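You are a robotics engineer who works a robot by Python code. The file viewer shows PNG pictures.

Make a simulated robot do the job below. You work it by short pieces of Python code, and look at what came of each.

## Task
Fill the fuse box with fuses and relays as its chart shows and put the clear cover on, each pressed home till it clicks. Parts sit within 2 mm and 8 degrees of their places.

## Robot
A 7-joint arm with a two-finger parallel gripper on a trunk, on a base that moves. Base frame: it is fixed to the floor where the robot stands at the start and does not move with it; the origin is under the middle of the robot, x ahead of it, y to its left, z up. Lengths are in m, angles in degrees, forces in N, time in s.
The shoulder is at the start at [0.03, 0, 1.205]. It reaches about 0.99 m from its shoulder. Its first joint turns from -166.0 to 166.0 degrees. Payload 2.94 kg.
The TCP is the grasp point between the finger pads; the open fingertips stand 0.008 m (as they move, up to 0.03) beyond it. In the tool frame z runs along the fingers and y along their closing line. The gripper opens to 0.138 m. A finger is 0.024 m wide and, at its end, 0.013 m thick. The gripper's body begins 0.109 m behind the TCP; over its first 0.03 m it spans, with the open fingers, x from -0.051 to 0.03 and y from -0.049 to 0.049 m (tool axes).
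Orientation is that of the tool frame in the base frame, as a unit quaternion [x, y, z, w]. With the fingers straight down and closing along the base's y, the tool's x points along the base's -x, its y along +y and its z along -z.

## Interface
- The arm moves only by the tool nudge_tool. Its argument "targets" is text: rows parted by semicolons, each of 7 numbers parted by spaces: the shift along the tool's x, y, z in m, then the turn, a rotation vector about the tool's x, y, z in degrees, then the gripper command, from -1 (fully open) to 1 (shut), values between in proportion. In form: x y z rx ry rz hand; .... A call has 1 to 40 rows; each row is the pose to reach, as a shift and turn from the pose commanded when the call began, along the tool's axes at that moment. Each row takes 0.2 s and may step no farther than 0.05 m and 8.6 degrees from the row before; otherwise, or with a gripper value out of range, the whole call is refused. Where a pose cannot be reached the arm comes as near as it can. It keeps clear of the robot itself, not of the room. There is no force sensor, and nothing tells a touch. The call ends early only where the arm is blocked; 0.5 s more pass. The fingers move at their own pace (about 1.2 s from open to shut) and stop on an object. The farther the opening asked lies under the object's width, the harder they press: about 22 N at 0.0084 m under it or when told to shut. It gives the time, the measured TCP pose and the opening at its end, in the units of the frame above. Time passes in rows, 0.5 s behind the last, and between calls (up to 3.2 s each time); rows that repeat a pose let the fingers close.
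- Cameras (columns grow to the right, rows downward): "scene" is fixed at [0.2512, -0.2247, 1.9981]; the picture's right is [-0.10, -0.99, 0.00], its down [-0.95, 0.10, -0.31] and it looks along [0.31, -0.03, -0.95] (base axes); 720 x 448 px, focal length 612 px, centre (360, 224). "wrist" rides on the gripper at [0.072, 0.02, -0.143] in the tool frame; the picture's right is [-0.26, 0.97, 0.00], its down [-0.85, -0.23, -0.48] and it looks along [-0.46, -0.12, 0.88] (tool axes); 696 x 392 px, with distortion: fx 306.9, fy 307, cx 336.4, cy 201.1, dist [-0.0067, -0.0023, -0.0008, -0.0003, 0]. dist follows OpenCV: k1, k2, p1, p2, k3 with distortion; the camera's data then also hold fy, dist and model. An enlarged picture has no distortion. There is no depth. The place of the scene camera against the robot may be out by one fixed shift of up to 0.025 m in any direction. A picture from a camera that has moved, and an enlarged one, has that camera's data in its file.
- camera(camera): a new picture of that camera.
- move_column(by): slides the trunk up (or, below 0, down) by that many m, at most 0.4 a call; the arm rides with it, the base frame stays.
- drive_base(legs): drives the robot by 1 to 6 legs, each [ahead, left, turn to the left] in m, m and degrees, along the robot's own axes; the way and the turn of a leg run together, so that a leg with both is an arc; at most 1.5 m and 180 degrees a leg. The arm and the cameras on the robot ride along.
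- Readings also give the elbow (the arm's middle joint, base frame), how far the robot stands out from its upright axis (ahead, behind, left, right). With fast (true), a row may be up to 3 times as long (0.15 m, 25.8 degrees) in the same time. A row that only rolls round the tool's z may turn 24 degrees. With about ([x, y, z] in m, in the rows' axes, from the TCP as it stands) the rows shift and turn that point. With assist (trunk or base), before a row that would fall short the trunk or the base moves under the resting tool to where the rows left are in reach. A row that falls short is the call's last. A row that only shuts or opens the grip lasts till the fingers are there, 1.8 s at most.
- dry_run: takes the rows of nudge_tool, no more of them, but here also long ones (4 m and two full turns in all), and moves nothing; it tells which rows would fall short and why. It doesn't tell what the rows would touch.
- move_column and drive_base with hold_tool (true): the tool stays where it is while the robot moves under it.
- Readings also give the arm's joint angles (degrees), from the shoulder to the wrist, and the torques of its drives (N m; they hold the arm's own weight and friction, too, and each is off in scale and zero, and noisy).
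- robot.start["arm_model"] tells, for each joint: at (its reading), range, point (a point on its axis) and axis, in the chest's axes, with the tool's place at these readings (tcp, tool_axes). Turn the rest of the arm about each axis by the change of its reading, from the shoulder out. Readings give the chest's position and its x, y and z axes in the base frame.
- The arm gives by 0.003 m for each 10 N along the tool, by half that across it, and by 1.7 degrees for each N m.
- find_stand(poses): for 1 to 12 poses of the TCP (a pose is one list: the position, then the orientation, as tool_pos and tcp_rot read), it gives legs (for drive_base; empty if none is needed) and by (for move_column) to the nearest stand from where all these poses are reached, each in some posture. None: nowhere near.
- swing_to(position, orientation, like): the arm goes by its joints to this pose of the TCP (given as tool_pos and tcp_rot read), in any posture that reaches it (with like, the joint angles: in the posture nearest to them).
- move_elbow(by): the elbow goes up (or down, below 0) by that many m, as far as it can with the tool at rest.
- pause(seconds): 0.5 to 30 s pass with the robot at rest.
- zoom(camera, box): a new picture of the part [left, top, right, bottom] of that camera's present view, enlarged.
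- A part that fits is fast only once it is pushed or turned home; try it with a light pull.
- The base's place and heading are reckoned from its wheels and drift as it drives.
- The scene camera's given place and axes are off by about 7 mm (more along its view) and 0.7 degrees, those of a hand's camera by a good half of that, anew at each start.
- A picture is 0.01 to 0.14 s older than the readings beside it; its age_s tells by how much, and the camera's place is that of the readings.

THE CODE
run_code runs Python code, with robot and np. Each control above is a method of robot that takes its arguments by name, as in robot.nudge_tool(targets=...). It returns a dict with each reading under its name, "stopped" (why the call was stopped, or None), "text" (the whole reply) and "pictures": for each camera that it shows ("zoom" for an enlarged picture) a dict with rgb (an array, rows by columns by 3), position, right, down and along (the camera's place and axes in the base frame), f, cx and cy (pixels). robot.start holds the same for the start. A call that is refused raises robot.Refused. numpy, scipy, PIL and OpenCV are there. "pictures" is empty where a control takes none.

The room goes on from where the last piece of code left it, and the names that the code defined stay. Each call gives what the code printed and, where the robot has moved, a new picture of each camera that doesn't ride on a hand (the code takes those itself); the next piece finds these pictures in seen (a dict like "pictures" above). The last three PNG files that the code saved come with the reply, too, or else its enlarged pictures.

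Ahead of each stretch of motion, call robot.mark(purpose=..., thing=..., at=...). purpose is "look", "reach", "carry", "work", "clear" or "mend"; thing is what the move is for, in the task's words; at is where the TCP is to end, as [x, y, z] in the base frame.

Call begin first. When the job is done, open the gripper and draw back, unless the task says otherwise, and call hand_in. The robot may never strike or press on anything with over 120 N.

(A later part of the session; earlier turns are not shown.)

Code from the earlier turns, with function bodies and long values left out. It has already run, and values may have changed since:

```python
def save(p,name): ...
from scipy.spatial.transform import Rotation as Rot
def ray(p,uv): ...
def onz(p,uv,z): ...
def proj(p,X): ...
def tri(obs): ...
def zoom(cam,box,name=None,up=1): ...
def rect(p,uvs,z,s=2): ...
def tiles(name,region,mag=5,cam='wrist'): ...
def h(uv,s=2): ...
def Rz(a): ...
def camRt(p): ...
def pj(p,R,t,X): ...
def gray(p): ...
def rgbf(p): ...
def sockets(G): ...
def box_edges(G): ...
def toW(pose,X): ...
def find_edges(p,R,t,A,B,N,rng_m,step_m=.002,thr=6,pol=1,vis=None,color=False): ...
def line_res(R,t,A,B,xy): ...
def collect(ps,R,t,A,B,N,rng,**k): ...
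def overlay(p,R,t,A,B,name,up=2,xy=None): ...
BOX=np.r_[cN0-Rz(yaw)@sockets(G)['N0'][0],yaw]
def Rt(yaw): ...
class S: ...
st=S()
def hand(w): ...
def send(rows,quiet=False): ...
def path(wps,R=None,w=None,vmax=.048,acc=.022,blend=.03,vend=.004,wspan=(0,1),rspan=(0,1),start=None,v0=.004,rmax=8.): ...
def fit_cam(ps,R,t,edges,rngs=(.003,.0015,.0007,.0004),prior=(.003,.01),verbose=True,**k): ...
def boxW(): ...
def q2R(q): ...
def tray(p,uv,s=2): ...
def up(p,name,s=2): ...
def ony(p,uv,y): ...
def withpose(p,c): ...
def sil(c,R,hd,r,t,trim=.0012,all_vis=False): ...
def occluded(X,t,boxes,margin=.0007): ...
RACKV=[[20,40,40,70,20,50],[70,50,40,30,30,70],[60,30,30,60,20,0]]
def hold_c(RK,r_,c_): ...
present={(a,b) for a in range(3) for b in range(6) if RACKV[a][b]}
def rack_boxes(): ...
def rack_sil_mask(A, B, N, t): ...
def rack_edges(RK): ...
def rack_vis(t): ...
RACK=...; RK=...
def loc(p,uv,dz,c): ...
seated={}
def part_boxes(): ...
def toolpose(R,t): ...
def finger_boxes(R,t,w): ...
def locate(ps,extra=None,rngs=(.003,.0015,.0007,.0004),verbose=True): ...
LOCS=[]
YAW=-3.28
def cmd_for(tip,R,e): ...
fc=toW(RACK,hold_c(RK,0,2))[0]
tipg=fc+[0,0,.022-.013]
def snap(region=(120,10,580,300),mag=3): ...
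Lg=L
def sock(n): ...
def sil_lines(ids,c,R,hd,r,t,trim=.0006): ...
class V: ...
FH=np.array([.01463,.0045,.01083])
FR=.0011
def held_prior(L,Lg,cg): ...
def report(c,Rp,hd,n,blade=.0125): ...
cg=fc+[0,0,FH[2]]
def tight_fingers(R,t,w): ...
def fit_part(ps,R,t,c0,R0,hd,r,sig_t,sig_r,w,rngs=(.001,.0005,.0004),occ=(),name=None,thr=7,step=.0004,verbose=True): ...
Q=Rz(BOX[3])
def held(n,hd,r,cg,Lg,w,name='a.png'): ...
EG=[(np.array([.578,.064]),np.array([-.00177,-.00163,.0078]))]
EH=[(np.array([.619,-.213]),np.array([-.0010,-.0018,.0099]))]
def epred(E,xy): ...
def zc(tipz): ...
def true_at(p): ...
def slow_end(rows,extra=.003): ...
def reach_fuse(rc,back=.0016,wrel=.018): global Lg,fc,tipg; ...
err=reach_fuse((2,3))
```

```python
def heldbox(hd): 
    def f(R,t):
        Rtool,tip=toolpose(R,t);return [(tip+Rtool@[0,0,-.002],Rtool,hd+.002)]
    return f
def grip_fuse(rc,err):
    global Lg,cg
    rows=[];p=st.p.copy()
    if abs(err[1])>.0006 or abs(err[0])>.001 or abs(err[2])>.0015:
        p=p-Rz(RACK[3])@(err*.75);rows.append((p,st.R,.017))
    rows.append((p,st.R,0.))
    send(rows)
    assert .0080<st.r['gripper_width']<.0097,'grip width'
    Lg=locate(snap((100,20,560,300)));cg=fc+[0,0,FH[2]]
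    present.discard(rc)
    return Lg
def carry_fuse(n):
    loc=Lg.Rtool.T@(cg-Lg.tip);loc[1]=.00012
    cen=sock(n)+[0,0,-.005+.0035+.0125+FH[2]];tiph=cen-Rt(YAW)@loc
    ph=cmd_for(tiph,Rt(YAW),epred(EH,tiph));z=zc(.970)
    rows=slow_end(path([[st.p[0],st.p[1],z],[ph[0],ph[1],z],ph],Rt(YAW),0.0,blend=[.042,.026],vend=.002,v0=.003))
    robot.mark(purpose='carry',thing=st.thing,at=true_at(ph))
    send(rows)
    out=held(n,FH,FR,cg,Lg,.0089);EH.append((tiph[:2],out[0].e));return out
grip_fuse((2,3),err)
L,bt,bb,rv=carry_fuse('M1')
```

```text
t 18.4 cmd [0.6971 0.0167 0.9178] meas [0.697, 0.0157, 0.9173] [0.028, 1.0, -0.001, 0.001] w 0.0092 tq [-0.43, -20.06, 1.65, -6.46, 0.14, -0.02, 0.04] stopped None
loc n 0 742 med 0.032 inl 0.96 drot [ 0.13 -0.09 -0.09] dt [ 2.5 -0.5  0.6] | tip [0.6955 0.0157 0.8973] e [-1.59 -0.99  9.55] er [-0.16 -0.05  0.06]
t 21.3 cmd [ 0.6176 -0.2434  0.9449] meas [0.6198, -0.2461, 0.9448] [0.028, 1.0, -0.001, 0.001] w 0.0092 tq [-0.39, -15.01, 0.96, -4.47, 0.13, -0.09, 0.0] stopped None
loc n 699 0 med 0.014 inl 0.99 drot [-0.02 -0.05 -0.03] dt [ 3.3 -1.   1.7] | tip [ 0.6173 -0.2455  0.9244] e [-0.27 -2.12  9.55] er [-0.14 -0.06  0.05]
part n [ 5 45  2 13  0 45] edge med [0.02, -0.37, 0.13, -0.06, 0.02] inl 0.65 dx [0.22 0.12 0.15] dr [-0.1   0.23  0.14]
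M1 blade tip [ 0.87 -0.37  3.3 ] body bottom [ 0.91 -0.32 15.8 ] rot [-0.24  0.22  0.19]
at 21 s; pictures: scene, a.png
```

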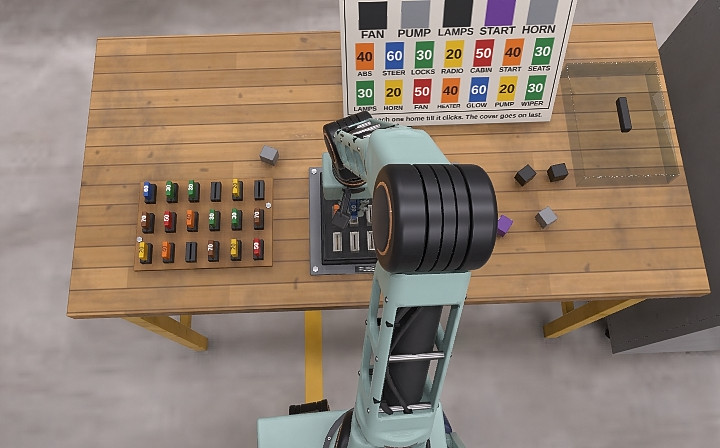

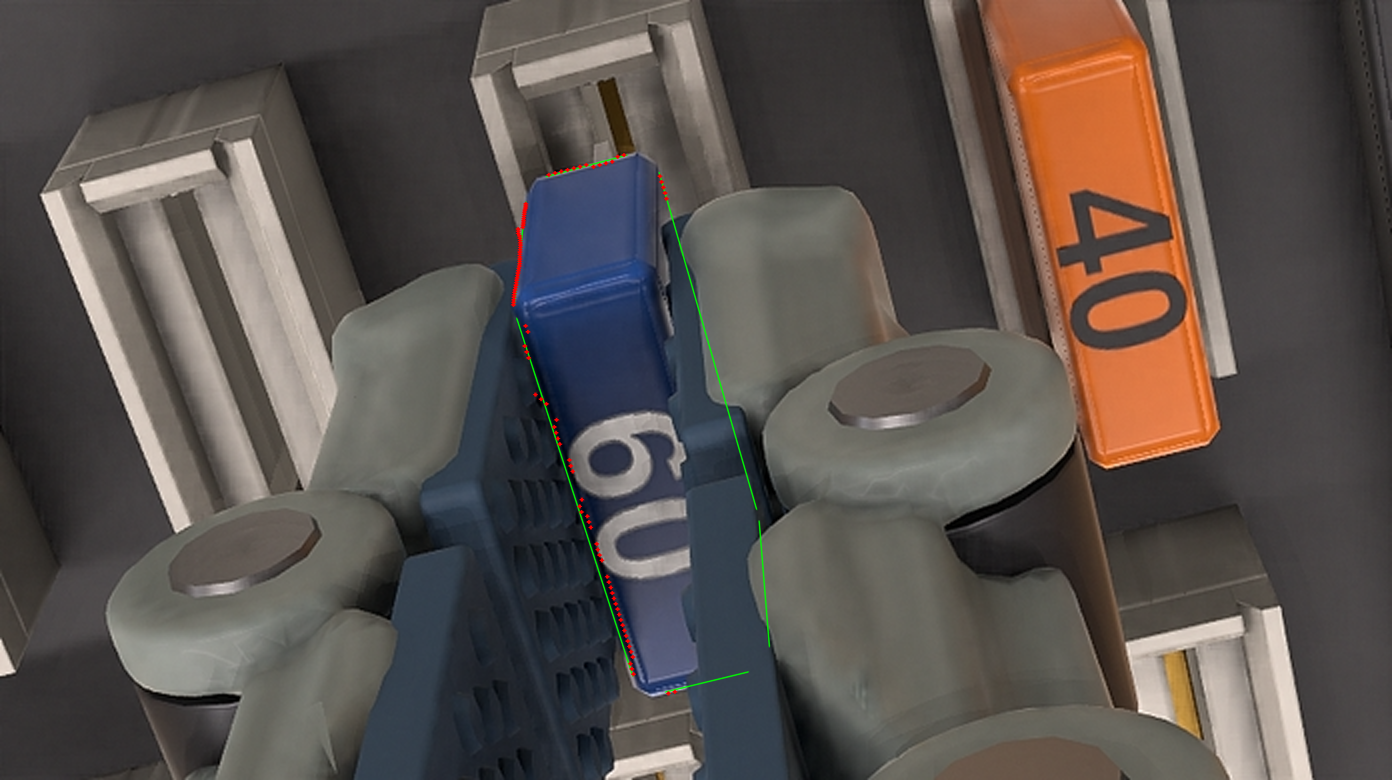

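```python
def enter(n,hd,r,w,L,bt,bb,gain=.55):
    """small correction and start the blades into the slots"""
    e0=L.e[2]
    d=Q@np.array([-.7*bb[0],-gain*bt[1],0]);p=st.p+d
    robot.mark(purpose='work',thing=st.thing,at=true_at(p-[0,0,bb[2]]))
    rows=[(p-[0,0,max(bt[2]-.002,0)],st.R,0),(p-[0,0,bt[2]+.0027],st.R,0)]
    send(rows)
    out=held(n,hd,r,cg,Lg,w);print('load mm %.2f'%((out[0].e[2]-e0)*1000));return out+(e0,)
def press(n,hd,r,w,L,bt,bb,e0,over=.0055,pull=.0017):
    home=st.p-[0,0,bb[2]-(L.e[2]-e0)]+Q@np.array([-.5*bb[0],0,0])
    zs=[(st.p[2]-home[2])*.55,.001,-.003,-over,-over,-.001,pull]
    send([(home+[0,0,z],st.R,0) for z in zs])
    out=held(n,hd,r,cg,Lg,w);print('pull mm %.2f'%((e0-out[0].e[2])*1000));return out
L,bt,bb,rv,e0=enter('M1',FH,FR,.0089,L,bt,bb)
assert bt[2]<-.0015
L,bt,bb,rv=press('M1',FH,FR,.0089,L,bt,bb,e0)
```

```text
t 22.2 cmd [ 0.6169 -0.2432  0.9389] meas [0.6182, -0.2426, 0.9406] [0.029, 1.0, -0.001, 0.002] w 0.0092 tq [-0.8, -13.65, 0.59, -4.42, 0.06, -0.08, 0.08] stopped None
loc n 669 0 med 0.013 inl 0.99 drot [ 0.11 -0.07 -0.04] dt [ 1.7 -0.6  0.9] | tip [ 0.6165 -0.244   0.9199] e [-0.42 -0.86 11.02] er [-0.13 -0.13  0.06]
part n [ 5 57  2 13  0 45] edge med [-0.06, 0.02, 0.06, -0.17, 0.01] inl 0.82 dx [0.31 0.03 0.17] dr [ 0.03  0.17 -0.03]
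M1 blade tip [ 0.15  1.06 -1.21] body bottom [ 0.17  1.08 11.29] rot [-0.09  0.09  0.02]
load mm 1.47
Traceback (most recent call last):
  File "code34", line 16, in <module>
    assert bt[2]<-.0015
           ^^^^^^^^^^^^
AssertionError
at 22 s; pictures: scene, a.png
```

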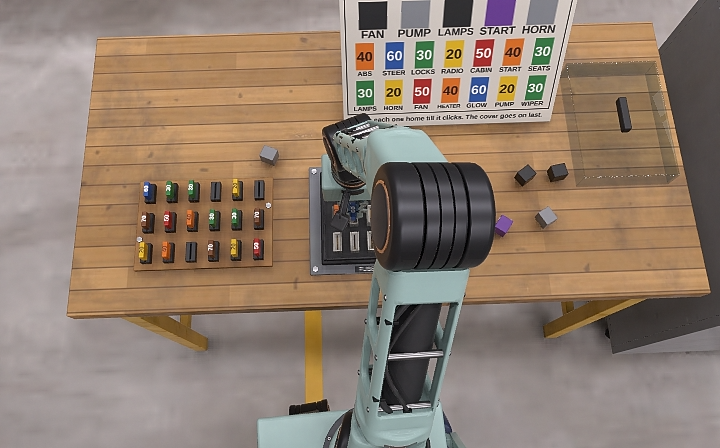

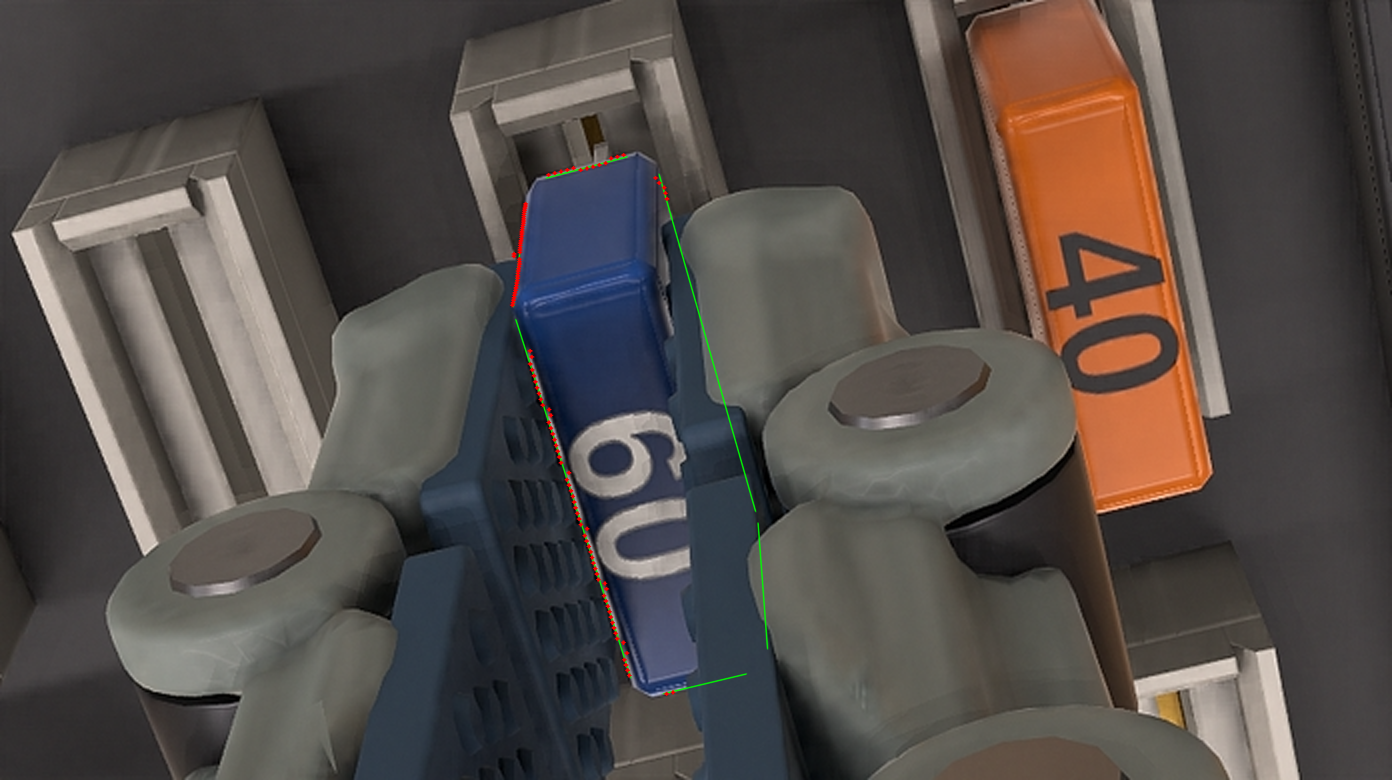

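```python
BL=.0112
def report(c,Rp,hd,n,blade=None):
    blade=BL if blade is None else blade
    Q=Rz(BOX[3]);seat=sock(n)-[0,0,.005]
    bt=Q.T@(c-Rp[:,2]*(hd[2]+blade)-seat);bb=Q.T@(c-Rp[:,2]*hd[2]-seat);rv=np.degrees(Rot.from_matrix(Q.T@Rp).as_rotvec())
    print(n,'blade tip',(bt*1000).round(2),'body bottom',(bb*1000).round(2),'rot',rv.round(2));return bt,bb,rv
d=Q@np.array([0,-.001,0])
robot.mark(purpose='work',thing=st.thing,at=true_at(st.p-[0,0,.011]))
send([(st.p+d,st.R,0),(st.p+d-[0,0,.001],st.R,0)])
L,bt,bb,rv=held('M1',FH,FR,cg,Lg,.0089);print((L.e[2]-e0)*1000)
```

```text
t 22.9 cmd [ 0.6169 -0.2442  0.9379] meas [0.6194, -0.245, 0.94] [0.028, 1.0, 0.0, 0.001] w 0.0092 tq [0.85, -14.51, -0.24, -4.58, -0.18, 0.27, 0.01] stopped None
loc n 667 0 med 0.014 inl 0.99 drot [ 0.05  0.01 -0.07] dt [ 0.8 -1.   1.3] | tip [ 0.6165 -0.2452  0.9183] e [-0.41 -0.99 10.38] er [ 0.04 -0.13  0.11]
part n [ 5 57  2 14  0 45] edge med [-0.04, 0.03, 0.09, -0.11, 0.03] inl 0.88 dx [0.23 0.08 0.24] dr [ 0.11  0.16 -0.06]
M1 blade tip [ 0.09  0.07 -1.48] body bottom [0.11 0.04 9.72] rot [0.16 0.1  0.04]
0.8245345107660285
at 23 s; pictures: scene, a.png
```

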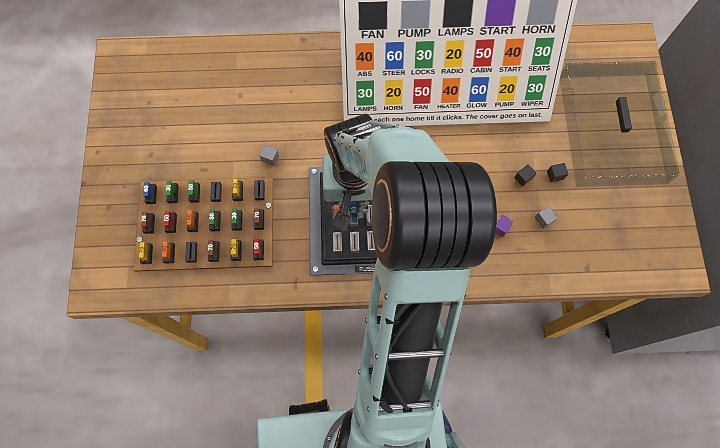

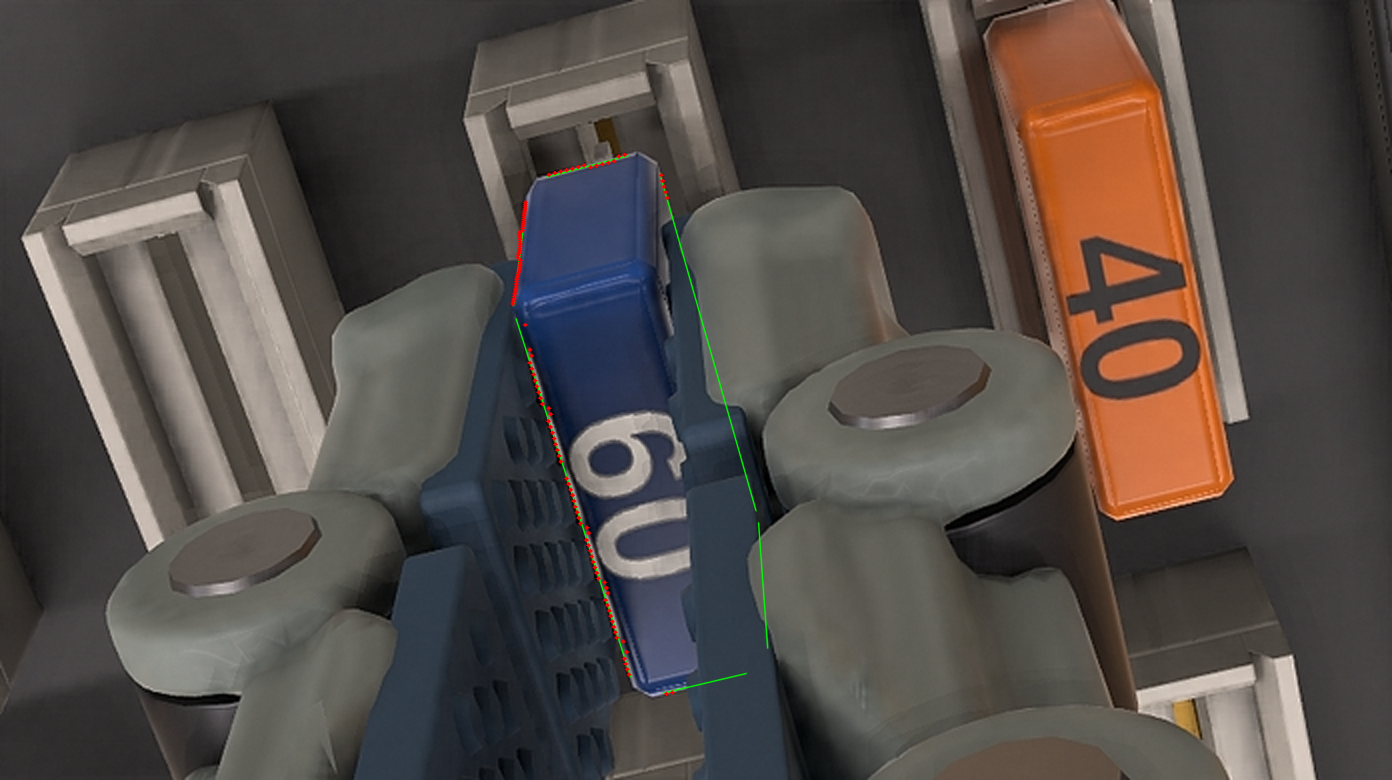

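```python
L,bt,bb,rv=press('M1',FH,FR,.0089,L,bt,bb,e0)
```

```text
t 24.5 cmd [ 0.6168 -0.2442  0.9307] meas [0.6186, -0.2453, 0.9301] [0.028, 1.0, 0.0, 0.003] w 0.0092 tq [1.14, -17.62, 0.13, -4.56, -0.05, 0.97, 0.0] stopped None
loc n 618 0 med 0.015 inl 0.99 drot [ 0.12  0.05 -0.06] dt [2.4 0.2 0.8] | tip [ 0.6167 -0.2452  0.9089] e [-0.13 -0.99  8.19] er [ 0.03 -0.28  0.11]
part n [ 5 54  2 14  0 44] edge med [-0.05, 0.03, 0.05, 0.03, 0.06] inl 0.79 dx [0.3  0.08 0.2 ] dr [ 0.12  0.01 -0.05]
M1 blade tip [  0.5    0.09 -10.89] body bottom [0.46 0.05 0.31] rot [ 0.18 -0.21  0.06]
pull mm 1.36
at 25 s; pictures: scene, a.png
```

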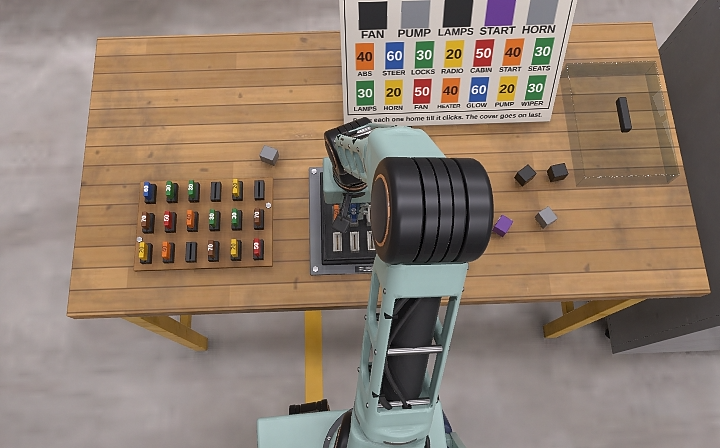

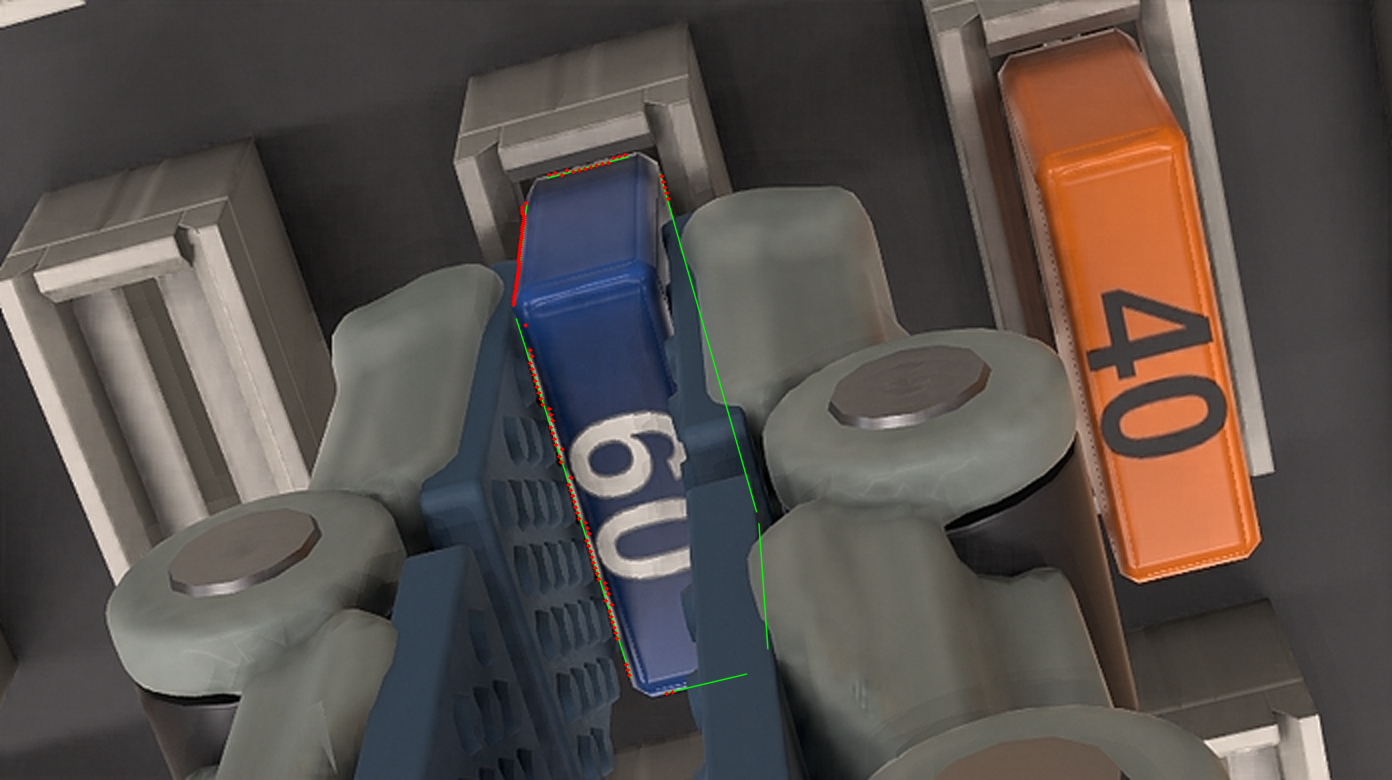

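```python
seated['M1']=FH
EH=[(np.array([.619,-.213]),np.array([-.0010,-.0014,.0099])),(np.array([.617,-.245]),np.array([-.0004,-.0009,.0096]))]
def carry_fuse(n):
    loc=Lg.Rtool.T@(cg-Lg.tip);loc[1]=.0001;loc[0]-=.0002
    cen=sock(n)+[0,0,-.005+.0035+BL+FH[2]];tiph=cen-Rt(YAW)@loc
    ph=cmd_for(tiph,Rt(YAW),epred(EH,tiph));z=zc(.970)
    rows=slow_end(path([[st.p[0],st.p[1],z],[ph[0],ph[1],z],ph],Rt(YAW),0.0,blend=[.042,.026],vend=.002,v0=.003))
    robot.mark(purpose='carry',thing=st.thing,at=true_at(ph))
    send(rows)
    return held(n,FH,FR,cg,Lg,.0089)
err=reach_fuse((1,4),back=.0013)
assert abs(err[1])<.003 and abs(err[0])<.004
grip_fuse((1,4),err)
L,bt,bb,rv=carry_fuse('M2')
print(st.r['joint angles'],st.r['chest position'],st.r['chest axes'])
```

```text
t 28.0 cmd [ 0.6348 -0.0217  0.9178] meas [0.6353, -0.0231, 0.9177] [0.03, 1.0, 0.0, -0.001] w 0.0231 tq [-0.77, -18.23, 1.26, -5.03, 0.05, -0.11, 0.11] stopped None
loc n 0 603 med 0.025 inl 0.96 drot [ 0.02  0.   -0.  ] dt [ 0.8 -1.   0.6] | tip [ 0.6326 -0.0238  0.8975] e [-2.19 -2.15  9.71] er [-0.13  0.14 -0.07]
grasp err [-0.92 -1.22  0.48]
t 28.7 cmd [ 0.6356 -0.0208  0.9175] meas [0.6361, -0.0236, 0.9182] [0.03, 1.0, 0.0, -0.001] w 0.0092 tq [-0.65, -17.61, 1.44, -5.14, 0.08, -0.08, 0.07] stopped None
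loc n 0 619 med 0.026 inl 0.95 drot [-0.02  0.04  0.01] dt [1.6 1.6 2.4] | tip [ 0.6337 -0.023   0.8977] e [-1.88 -2.21 10.23] er [-0.13  0.09 -0.06]
t 31.8 cmd [ 0.6155 -0.2762  0.9442] meas [0.6157, -0.2786, 0.9429] [0.03, 1.0, 0.0, -0.001] w 0.0092 tq [-0.99, -14.68, 0.56, -5.01, 0.07, -0.13, 0.1] stopped None
loc n 683 0 med 0.017 inl 0.99 drot [ 0.06 -0.04  0.03] dt [ 2.6 -1.3  0.7] | tip [ 0.614  -0.2783  0.9229] e [-1.5  -2.17  8.69] er [-0.11  0.13 -0.02]
part n [ 8 60  2 13  0 41] edge med [-0.03, -0.24, 0.15, -0.05, 0.15] inl 0.44 dx [-0.19  0.22  0.19] dr [0.05 0.08 0.09]
M2 blade tip [-1.35 -1.13  2.72] body bottom [-1.32 -1.12 13.92] rot [-0.07  0.12  0.06]
[21.8, 31.8, 19.2, 118.7, -18.9, 32.4, 14.2] [0.1678, -0.2379, 1.2057] [[1.0, 0.0004, 0.0], [-0.0004, 1.0, 0.0], [0.0, 0.0, 1.0]]
at 32 s; pictures: scene, a.png
```

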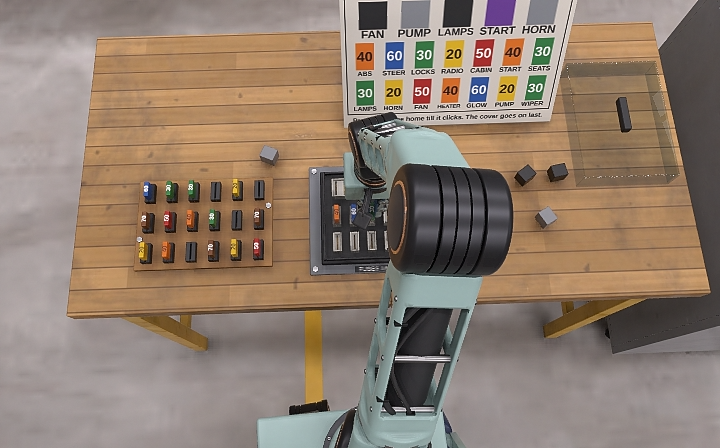

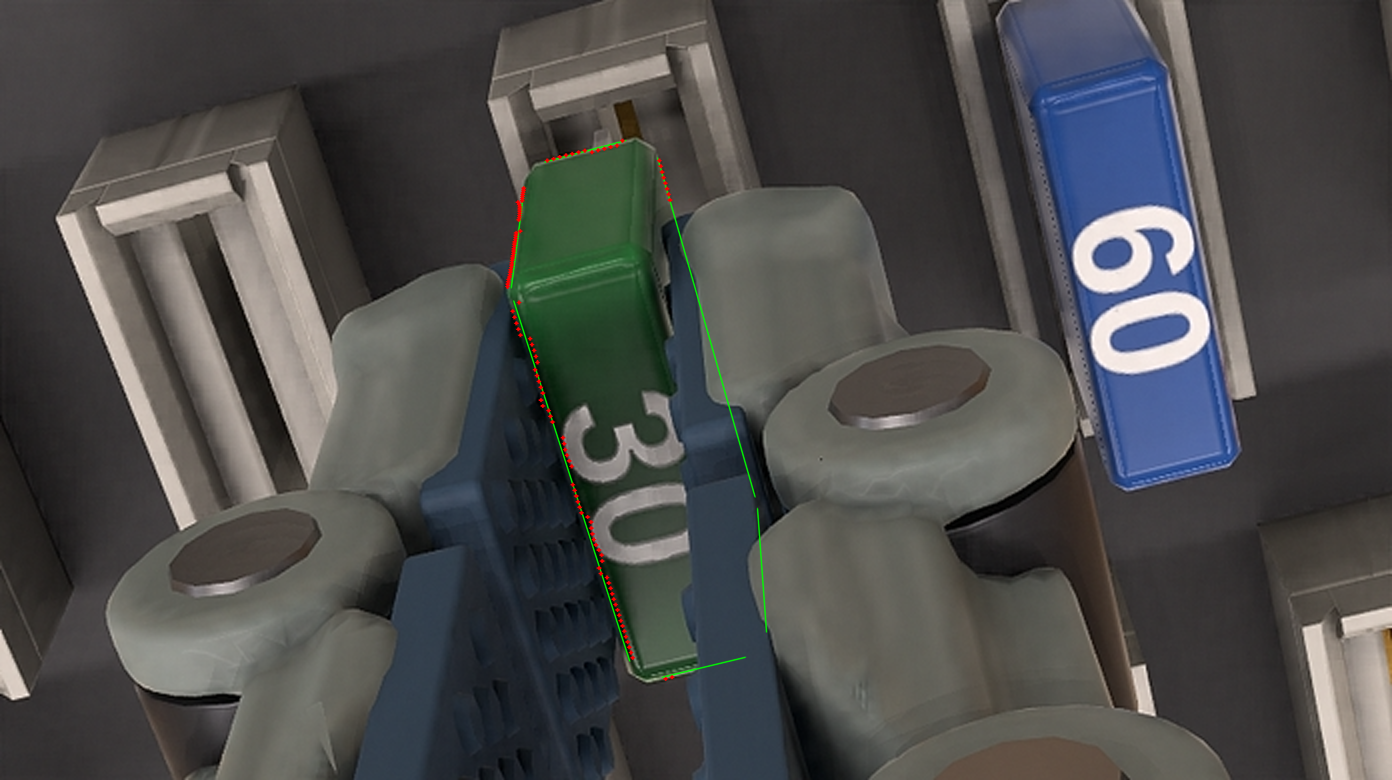

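```python
def enter(n,hd,r,w,L,bt,bb,dy,depth=.002):
    e0=L.e[2]
    d=Q@np.array([-.75*bb[0],dy,0]);p=st.p+d
    robot.mark(purpose='work',thing=st.thing,at=true_at(p-[0,0,bb[2]]))
    rows=[(p-[0,0,max(bt[2]-.0015,0)],st.R,0),(p-[0,0,bt[2]+depth],st.R,0)]
    send(rows)
    out=held(n,hd,r,cg,Lg,w);print('load mm %.2f'%((out[0].e[2]-e0)*1000));return out+(e0,)
L,bt,bb,rv,e0=enter('M2',FH,FR,.0089,L,bt,bb,.0001)
print(st.r['joint angles'],st.r['chest position'],st.r['chest axes'])
```

```text
t 32.3 cmd [ 0.6165 -0.2761  0.9395] meas [0.6175, -0.278, 0.9404] [0.03, 1.0, 0.0, -0.001] w 0.0092 tq [-1.05, -13.59, 0.37, -3.49, 0.08, -0.03, 0.1] stopped None
loc n 678 0 med 0.016 inl 0.99 drot [ 0.15 -0.02  0.01] dt [ 2.2 -0.   0.6] | tip [ 0.6155 -0.2785  0.9201] e [-1.03 -2.38 10.64] er [-0.11  0.17 -0.03]
part n [ 8 61  3 14  0 37] edge med [-0.04, -0.24, 0.08, -0.11, 0.17] inl 0.45 dx [-0.14  0.23  0.26] dr [0.04 0.21 0.09]
M2 blade tip [ 0.1  -1.21  0.02] body bottom [ 0.16 -1.2  11.22] rot [-0.08  0.29  0.06]
load mm 1.95
[21.6, 32.3, 18.9, 118.4, -19.1, 32.2, 14.3] [0.1678, -0.2379, 1.2057] [[1.0, 0.0004, 0.0001], [-0.0004, 1.0, 0.0], [-0.0001, 0.0, 1.0]]
at 32 s; pictures: scene, a.png
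```

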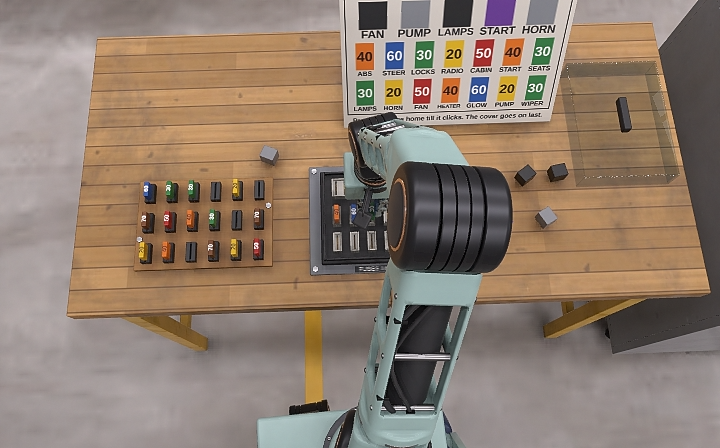

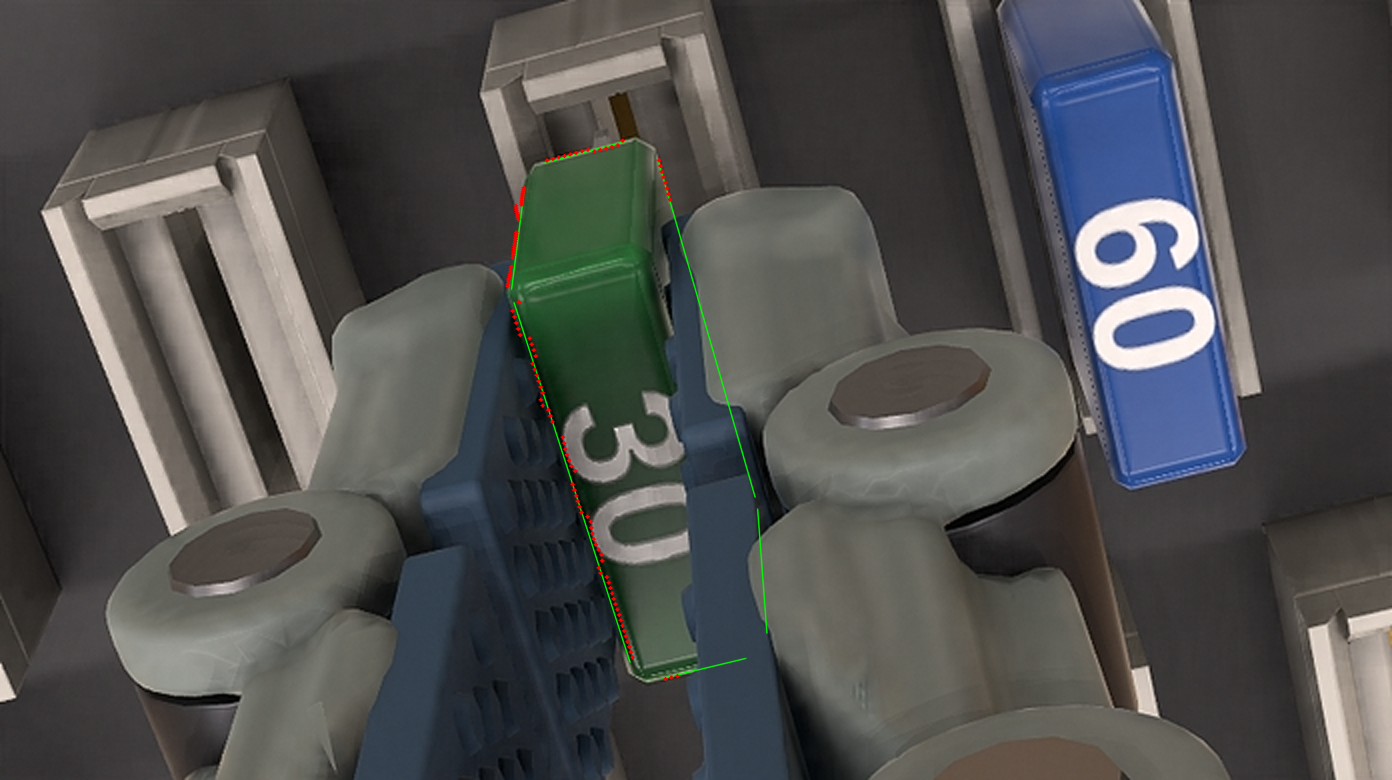

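```python
for o in LOCS:
    r=o.r
    print(r['time_s'],(o.p*1000).round(1),'e',(o.e*1000).round(2),'er',o.er.round(2),'m-c',((np.array(r['tool_pos'])-o.p)*1000).round(1),r['chest position'],r['robot x, y, heading'],r['trunk travel left (down, up)'],r['joint angles'])
```

```text
4.4 [ 575.  -20. 1070.] e [-1.24 -1.21  8.7 ] er [-0.39  0.21  0.19] m-c [ 0.9 -1.7 -1. ] [0.1678, -0.2366, 1.2036] [0.1707, -0.2385, 0.1] [-0.425, 0.029] [-6.1, 20.1, 28.2, 111.2, -12.0, 51.9, 43.5]
6.3 [579.8  65.8 918.9] e [-1.77 -1.63  7.79] er [-0.09 -0.05  0.1 ] m-c [ 0.9 -0.8 -0.7] [0.1678, -0.2367, 1.2036] [0.1707, -0.2385, 0.1] [-0.425, 0.029] [-22.7, 42.2, 20.1, 104.9, -22.7, 36.9, 59.6]
7.0 [579.8  65.8 918.9] e [-1.85 -1.48  7.91] er [-0.08  0.06  0.1 ] m-c [ 0.9 -0.8 -0.6] [0.1679, -0.2367, 1.2036] [0.1707, -0.2385, 0.1] [-0.425, 0.029] [-22.7, 42.2, 20.1, 104.9, -22.7, 36.9, 59.6]
9.8 [ 620.3 -211.7  952. ] e [-0.77 -2.4  10.28] er [-0.11 -0.05  0.14] m-c [ 0.9 -2.5  0.5] [0.1678, -0.2367, 1.2037] [0.1706, -0.2385, 0.1] [-0.425, 0.029] [14.8, 31.2, 21.3, 118.0, -19.6, 34.1, 23.3]
10.7 [ 618.9 -210.8  942.4] e [-1.02 -1.29  9.88] er [-0.08 -0.01  0.14] m-c [ 0.8 -1.8  0.4] [0.1678, -0.2367, 1.2037] [0.1707, -0.2385, 0.1] [-0.425, 0.029] [13.8, 32.3, 20.4, 118.3, -20.3, 32.7, 24.2]
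11.3 [ 619.2 -212.   941.7] e [-1.28 -1.74  9.48] er [-0.04 -0.03  0.11] m-c [-0.1 -1.7 -0.5] [0.1679, -0.2368, 1.2037] [0.1707, -0.2385, 0.1] [-0.425, 0.029] [14.0, 32.4, 20.4, 118.4, -20.4, 32.5, 24.0]
12.5 [ 619.4 -211.8  925.6] e [-0.87 -1.45 12.96] er [-0.14 -0.06  0.13] m-c [ 0.7 -1.2  2.2] [0.1672, -0.2367, 1.2037] [0.1706, -0.2385, 0.1] [-0.425, 0.029] [13.0, 34.2, 19.3, 118.2, -21.3, 30.9, 24.9]
13.2 [ 619.4 -211.8  922.1] e [-0.89 -1.45 16.18] er [-0.16 -0.17  0.13] m-c [ 0.6 -1.2  5.6] [0.1655, -0.2364, 1.2063] [0.1706, -0.2385, 0.1] [-0.425, 0.029] [12.9, 34.2, 19.2, 118.2, -21.3, 30.7, 24.9]
13.8 [ 619.4 -211.8  930.5] e [-0.86 -1.46  7.89] er [-0.11 -0.03  0.12] m-c [ 0.7 -1.2 -2.7] [0.169, -0.2369, 1.205] [0.1707, -0.2385, 0.1] [-0.425, 0.029] [13.0, 33.9, 19.3, 118.4, -21.1, 30.9, 24.7]
17.7 [697.7  17.4 919.3] e [-0.96 -0.73  9.81] er [-0.16 -0.09  0.07] m-c [ 2.  -0.5  0.1] [0.1666, -0.2366, 1.2041] [0.1707, -0.2385, 0.1] [-0.425, 0.029] [-13.5, 50.3, 19.9, 87.2, -21.5, 46.2, 45.0]
18.4 [697.1  16.7 917.8] e [-1.59 -0.99  9.55] er [-0.16 -0.05  0.06] m-c [-0.1 -1.  -0.5] [0.1667, -0.2366, 1.2041] [0.1707, -0.2385, 0.1] [-0.425, 0.029] [-13.5, 50.3, 19.9, 87.6, -21.5, 45.9, 45.1]
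21.3 [ 617.6 -243.4  944.9] e [-0.27 -2.12  9.55] er [-0.14 -0.06  0.05] m-c [ 2.2 -2.7 -0.1] [0.1685, -0.2377, 1.2038] [0.1707, -0.2385, 0.1] [-0.425, 0.029] [18.6, 31.8, 20.8, 118.7, -20.2, 32.8, 19.8]
22.2 [ 616.9 -243.2  938.9] e [-0.42 -0.86 11.02] er [-0.13 -0.13  0.06] m-c [1.3 0.6 1.7] [0.1681, -0.2376, 1.2039] [0.1707, -0.2385, 0.1] [-0.425, 0.029] [18.1, 32.3, 20.4, 118.9, -20.6, 32.0, 20.2]
22.9 [ 616.9 -244.2  937.9] e [-0.41 -0.99 10.38] er [ 0.04 -0.13  0.11] m-c [ 2.5 -0.8  2.1] [0.1683, -0.2374, 1.2038] [0.1707, -0.2385, 0.1] [-0.425, 0.029] [18.5, 32.5, 20.4, 118.9, -20.5, 31.8, 19.8]
24.5 [ 616.8 -244.2  930.7] e [-0.13 -0.99  8.19] er [ 0.03 -0.28  0.11] m-c [ 1.8 -1.1 -0.6] [0.169, -0.2374, 1.2035] [0.1707, -0.2385, 0.1] [-0.425, 0.029] [17.8, 33.5, 19.5, 119.1, -21.1, 30.3, 20.4]
28.0 [634.8 -21.7 917.8] e [-2.19 -2.15  9.71] er [-0.13  0.14 -0.07] m-c [ 0.5 -1.4 -0.1] [0.1683, -0.2376, 1.2038] [0.1707, -0.2385, 0.1] [-0.425, 0.029] [-10.3, 42.0, 20.2, 104.9, -22.5, 37.2, 47.3]
28.7 [635.6 -20.8 917.5] e [-1.88 -2.21 10.23] er [-0.13  0.09 -0.06] m-c [ 0.5 -2.8  0.7] [0.1683, -0.2376, 1.2037] [0.1707, -0.2385, 0.1] [-0.425, 0.029] [-10.4, 42.1, 20.2, 104.6, -22.4, 37.3, 47.3]
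31.8 [ 615.5 -276.2  944.2] e [-1.5  -2.17  8.69] er [-0.11  0.13 -0.02] m-c [ 0.2 -2.4 -1.3] [0.1678, -0.2379, 1.2057] [0.1707, -0.2385, 0.1] [-0.425, 0.029] [21.8, 31.8, 19.2, 118.7, -18.9, 32.4, 14.2]
32.3 [ 616.5 -276.1  939.5] e [-1.03 -2.38 10.64] er [-0.11  0.17 -0.03] m-c [ 1.  -1.9  0.9] [0.1678, -0.2379, 1.2057] [0.1707, -0.2385, 0.1] [-0.425, 0.029] [21.6, 32.3, 18.9, 118.4, -19.1, 32.2, 14.3]
at 32 s; pictures: none, as the robot has not moved
```

```python
def slide(n,hd,r,w,L,bt,bb,e0):
    load=L.e[2]-e0
    d=Q@np.array([0,-bt[1],0])
    send([(st.p+d+[0,0,max(load-.0008,0)],st.R,0),(st.p+d+[0,0,load-.0025],st.R,0)])
    out=held(n,hd,r,cg,Lg,w);print('load mm %.2f'%((out[0].e[2]-e0)*1000));return out
L,bt,bb,rv=slide('M2',FH,FR,.0089,L,bt,bb,e0)
if bt[2]<-.001: L,bt,bb,rv=press('M2',FH,FR,.0089,L,bt,bb,e0)
```

```text
t 33.0 cmd [ 0.6166 -0.2749  0.939 ] meas [0.6168, -0.2787, 0.9402] [0.03, 1.0, 0.0, -0.001] w 0.0092 tq [-0.38, -14.36, 0.45, -4.23, -0.01, -0.04, 0.06] stopped None
loc n 675 0 med 0.016 inl 0.99 drot [ 0.07 -0.02 -0.04] dt [ 1.1 -0.1  1.4] | tip [ 0.6155 -0.2773  0.9188] e [-1.12 -2.42  9.81] er [-0.08  0.12 -0.01]
part n [ 8 62  3 14  0 35] edge med [-0.09, 0.1, 0.07, -0.12, 0.08] inl 0.72 dx [-0.15  0.12  0.31] dr [ 0.19  0.13 -0.06]
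M2 blade tip [ 0.06 -0.08 -1.31] body bottom [ 0.09 -0.1   9.89] rot [ 0.1   0.17 -0.08]
load mm 1.12
t 34.6 cmd [ 0.6166 -0.2749  0.9319] meas [0.6176, -0.2773, 0.9301] [0.029, 1.0, 0.0, -0.001] w 0.0092 tq [-0.17, -17.74, 1.22, -4.91, 0.26, 0.39, 0.03] stopped None
loc n 653 0 med 0.016 inl 0.98 drot [-0.07 -0.08 -0.01] dt [1.1 0.2 0.8] | tip [ 0.6158 -0.2773  0.9092] e [-0.78 -2.36  7.27] er [-0.14  0.12  0.02]
part n [ 8 62  3 13  0 34] edge med [-0.09, 0.09, 0.08, -0.09, 0.06] inl 0.82 dx [-0.17  0.11  0.32] dr [ 0.18  0.19 -0.07]
M2 blade tip [  0.31  -0.04 -10.91] body bottom [ 0.35 -0.04  0.29] rot [ 0.03  0.22 -0.06]
pull mm 1.42
at 35 s; pictures: scene, a.png
```

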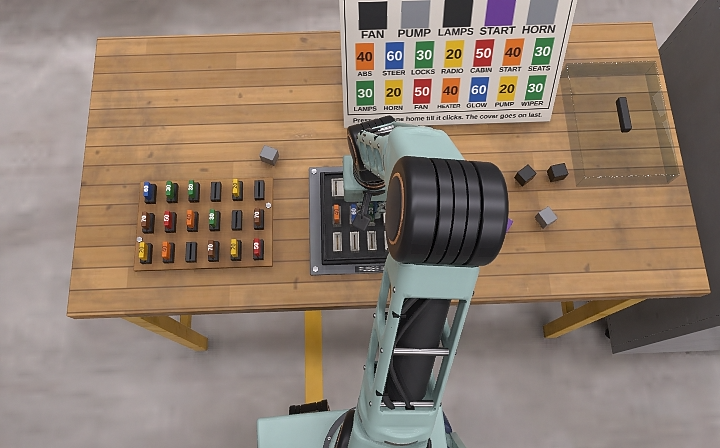

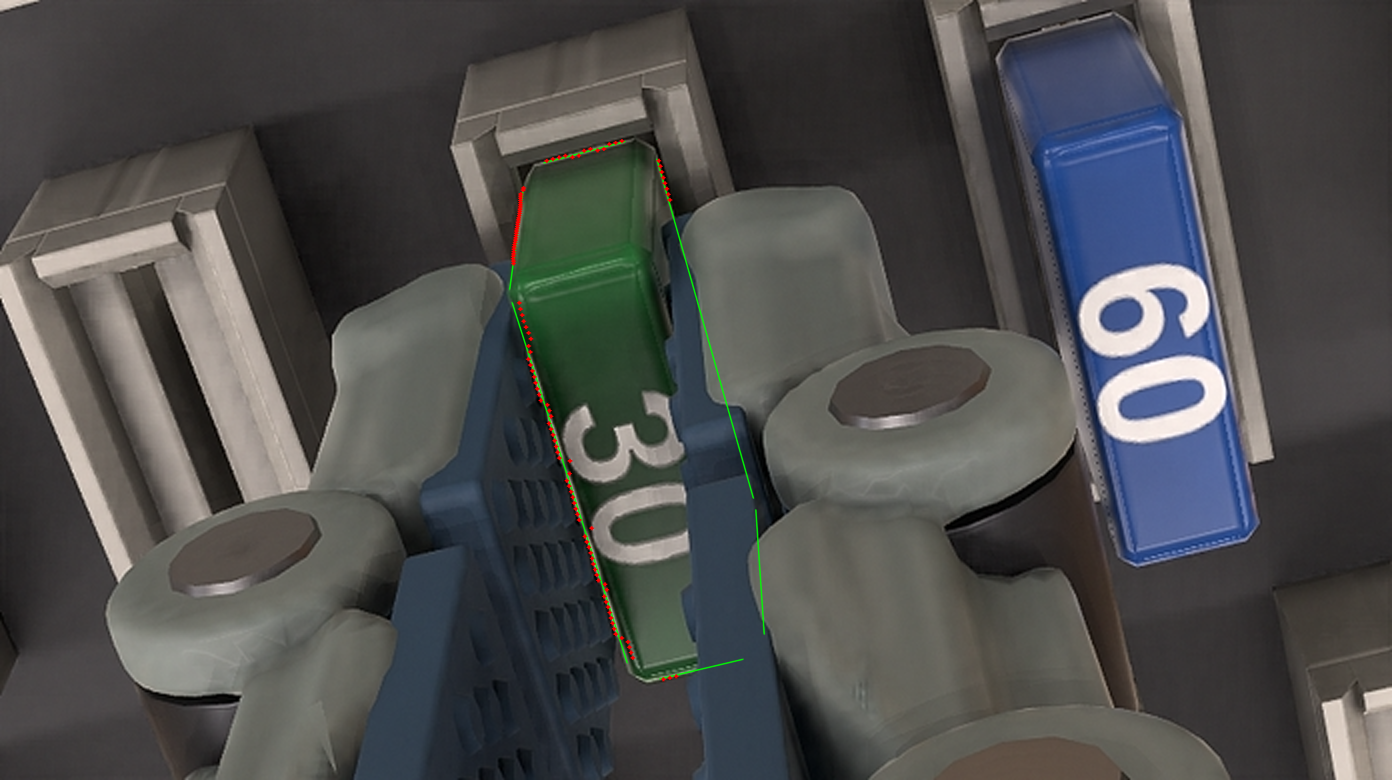

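```python
seated['M2']=FH
EH=[(np.array([.614,-.278]),np.array([-.0011,-.0023,.0089])),(np.array([.619,-.213]),np.array([-.0009,-.0019,.0095]))]
def slow_end(rows,ex=(.0045,.0018)):
    p,R,w=rows[-1]
    rows=[x for k,x in enumerate(rows[:-1]) if k<len(rows)-4 or x[0][2]-p[2]>.008]
    return rows+[(p+[0,0,z],R,w) for z in ex]+[(p,R,w)]
def insert(n,hd,r,w,L,bt,bb,rv,over=.0055):
    assert abs(bt[1])<.003 and abs(bb[0])<.0035 and bt[2]>.0005 and np.abs(rv).max()<1.5,'hover off'
    EH.append((L.tip[:2],L.e))
    L,bt,bb,rv,e0=enter(n,hd,r,w,L,bt,bb,-bt[1],depth=.0022)
    k=0
    while bt[2]>-.0006:
        k+=1;assert k<=2 and abs(bt[1])>.0003,'not entering'
        L,bt,bb,rv=slide(n,hd,r,w,L,bt,bb,e0)
    L,bt,bb,rv=press(n,hd,r,w,L,bt,bb,e0,over=over)
    st.pull=e0-L.e[2]
    assert bb[2]<.0008 and st.pull>.0006,'not holding'
    seated[n]=hd;print('=====',n,'seated')
    return L,bt,bb,rv
def do_fuse(rc,n):
    err=reach_fuse(rc,back=min(st.pull,.0016))
    assert abs(err[1])<.003 and abs(err[0])<.004
    grip_fuse(rc,err)
    return insert(n,FH,FR,.0089,*carry_fuse(n))
st.pull=.0014
L,bt,bb,rv=do_fuse((0,4),'M3')
```

```text
t 38.1 cmd [ 0.5757 -0.0174  0.9179] meas [0.5746, -0.0195, 0.9171] [0.029, 1.0, 0.0, 0.0] w 0.0229 tq [-0.43, -16.59, 1.04, -4.46, 0.14, -0.05, 0.06] stopped None
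loc n 0 437 med 0.019 inl 0.96 drot [ 0.05  0.03 -0.12] dt [ 1.3 -0.   1.4] | tip [ 0.5733 -0.019   0.8967] e [-2.43 -1.68  8.8 ] er [-0.09  0.02 -0.02]
grasp err [-0.47  0.18 -0.4 ]
t 38.9 cmd [ 0.5757 -0.0174  0.9179] meas [0.5745, -0.0195, 0.9173] [0.029, 1.0, 0.0, 0.0] w 0.0091 tq [-0.53, -15.96, 0.98, -4.53, 0.13, -0.06, 0.04] stopped None
loc n 0 403 med 0.024 inl 0.95 drot [ 0.04  0.02 -0.12] dt [1.3 0.  1.5] | tip [ 0.5733 -0.0191  0.8969] e [-2.46 -1.75  8.99] er [-0.09 -0.02 -0.03]
t 42.0 cmd [ 0.6137 -0.3068  0.9441] meas [0.6141, -0.3075, 0.9432] [0.03, 1.0, -0.001, 0.0] w 0.0091 tq [-1.05, -15.19, 0.55, -4.74, 0.07, -0.07, 0.11] stopped None
loc n 689 0 med 0.017 inl 0.99 drot [ 0.06  0.05 -0.09] dt [ 1.7 -1.3  1.1] | tip [ 0.613  -0.3082  0.9233] e [-0.75 -1.37  9.18] er [-0.09  0.03  0.  ]
part n [ 5 42  2 14  0 45] edge med [-0.03, -0.14, 0.18, -0.02, 0.02] inl 0.74 dx [-0.03  0.08  0.19] dr [ 0.07  0.13 -0.01]
M3 blade tip [-0.01  0.89  3.93] body bottom [ 0.03  0.9  15.13] rot [-0.02  0.18 -0.01]
t 42.7 cmd [ 0.6136 -0.3077  0.938 ] meas [0.6145, -0.3107, 0.9386] [0.03, 1.0, -0.001, 0.0] w 0.0091 tq [-0.95, -15.32, 0.42, -4.46, 0.02, -0.09, 0.11] stopped None
loc n 677 0 med 0.019 inl 0.99 drot [ 0.05  0.02 -0.  ] dt [ 1.7 -1.4  1.7] | tip [ 0.6128 -0.3091  0.9177] e [-0.86 -1.42  9.73] er [-0.07  0.02 -0.  ]
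part n [ 6 58  2 14  0 45] edge med [-0.02, -0.3, 0.21, -0.0, 0.06] inl 0.55 dx [-0.05  0.18  0.16] dr [-0.    0.03  0.11]
M3 blade tip [-0.12  0.02 -1.69] body bottom [-0.1   0.04  9.51] rot [-0.07  0.07  0.1 ]
load mm 0.55
t 44.4 cmd [ 0.6137 -0.3077  0.9307] meas [0.6142, -0.31, 0.9288] [0.029, 1.0, 0.0, 0.001] w 0.0091 tq [-0.19, -17.23, 1.13, -4.1, 0.35, 0.83, 0.01] stopped None
loc n 658 0 med 0.019 inl 1.00 drot [ 0.05 -0.11 -0.07] dt [2.  0.4 1.5] | tip [ 0.6132 -0.3091  0.9083] e [-0.51 -1.39  7.61] er [-0.14 -0.14  0.05]
part n [ 8 54  2 14  0 45] edge med [0.14, -0.01, 0.16, -0.05, -0.03] inl 0.89 dx [-0.99  0.44  0.05] dr [-0.09  0.35  0.05]
M3 blade tip [ -0.73   0.28 -11.18] body bottom [-0.68  0.32  0.02] rot [-0.22  0.22  0.09]
pull mm 1.57
===== M3 seated
at 44 s; pictures: scene, a.png
```

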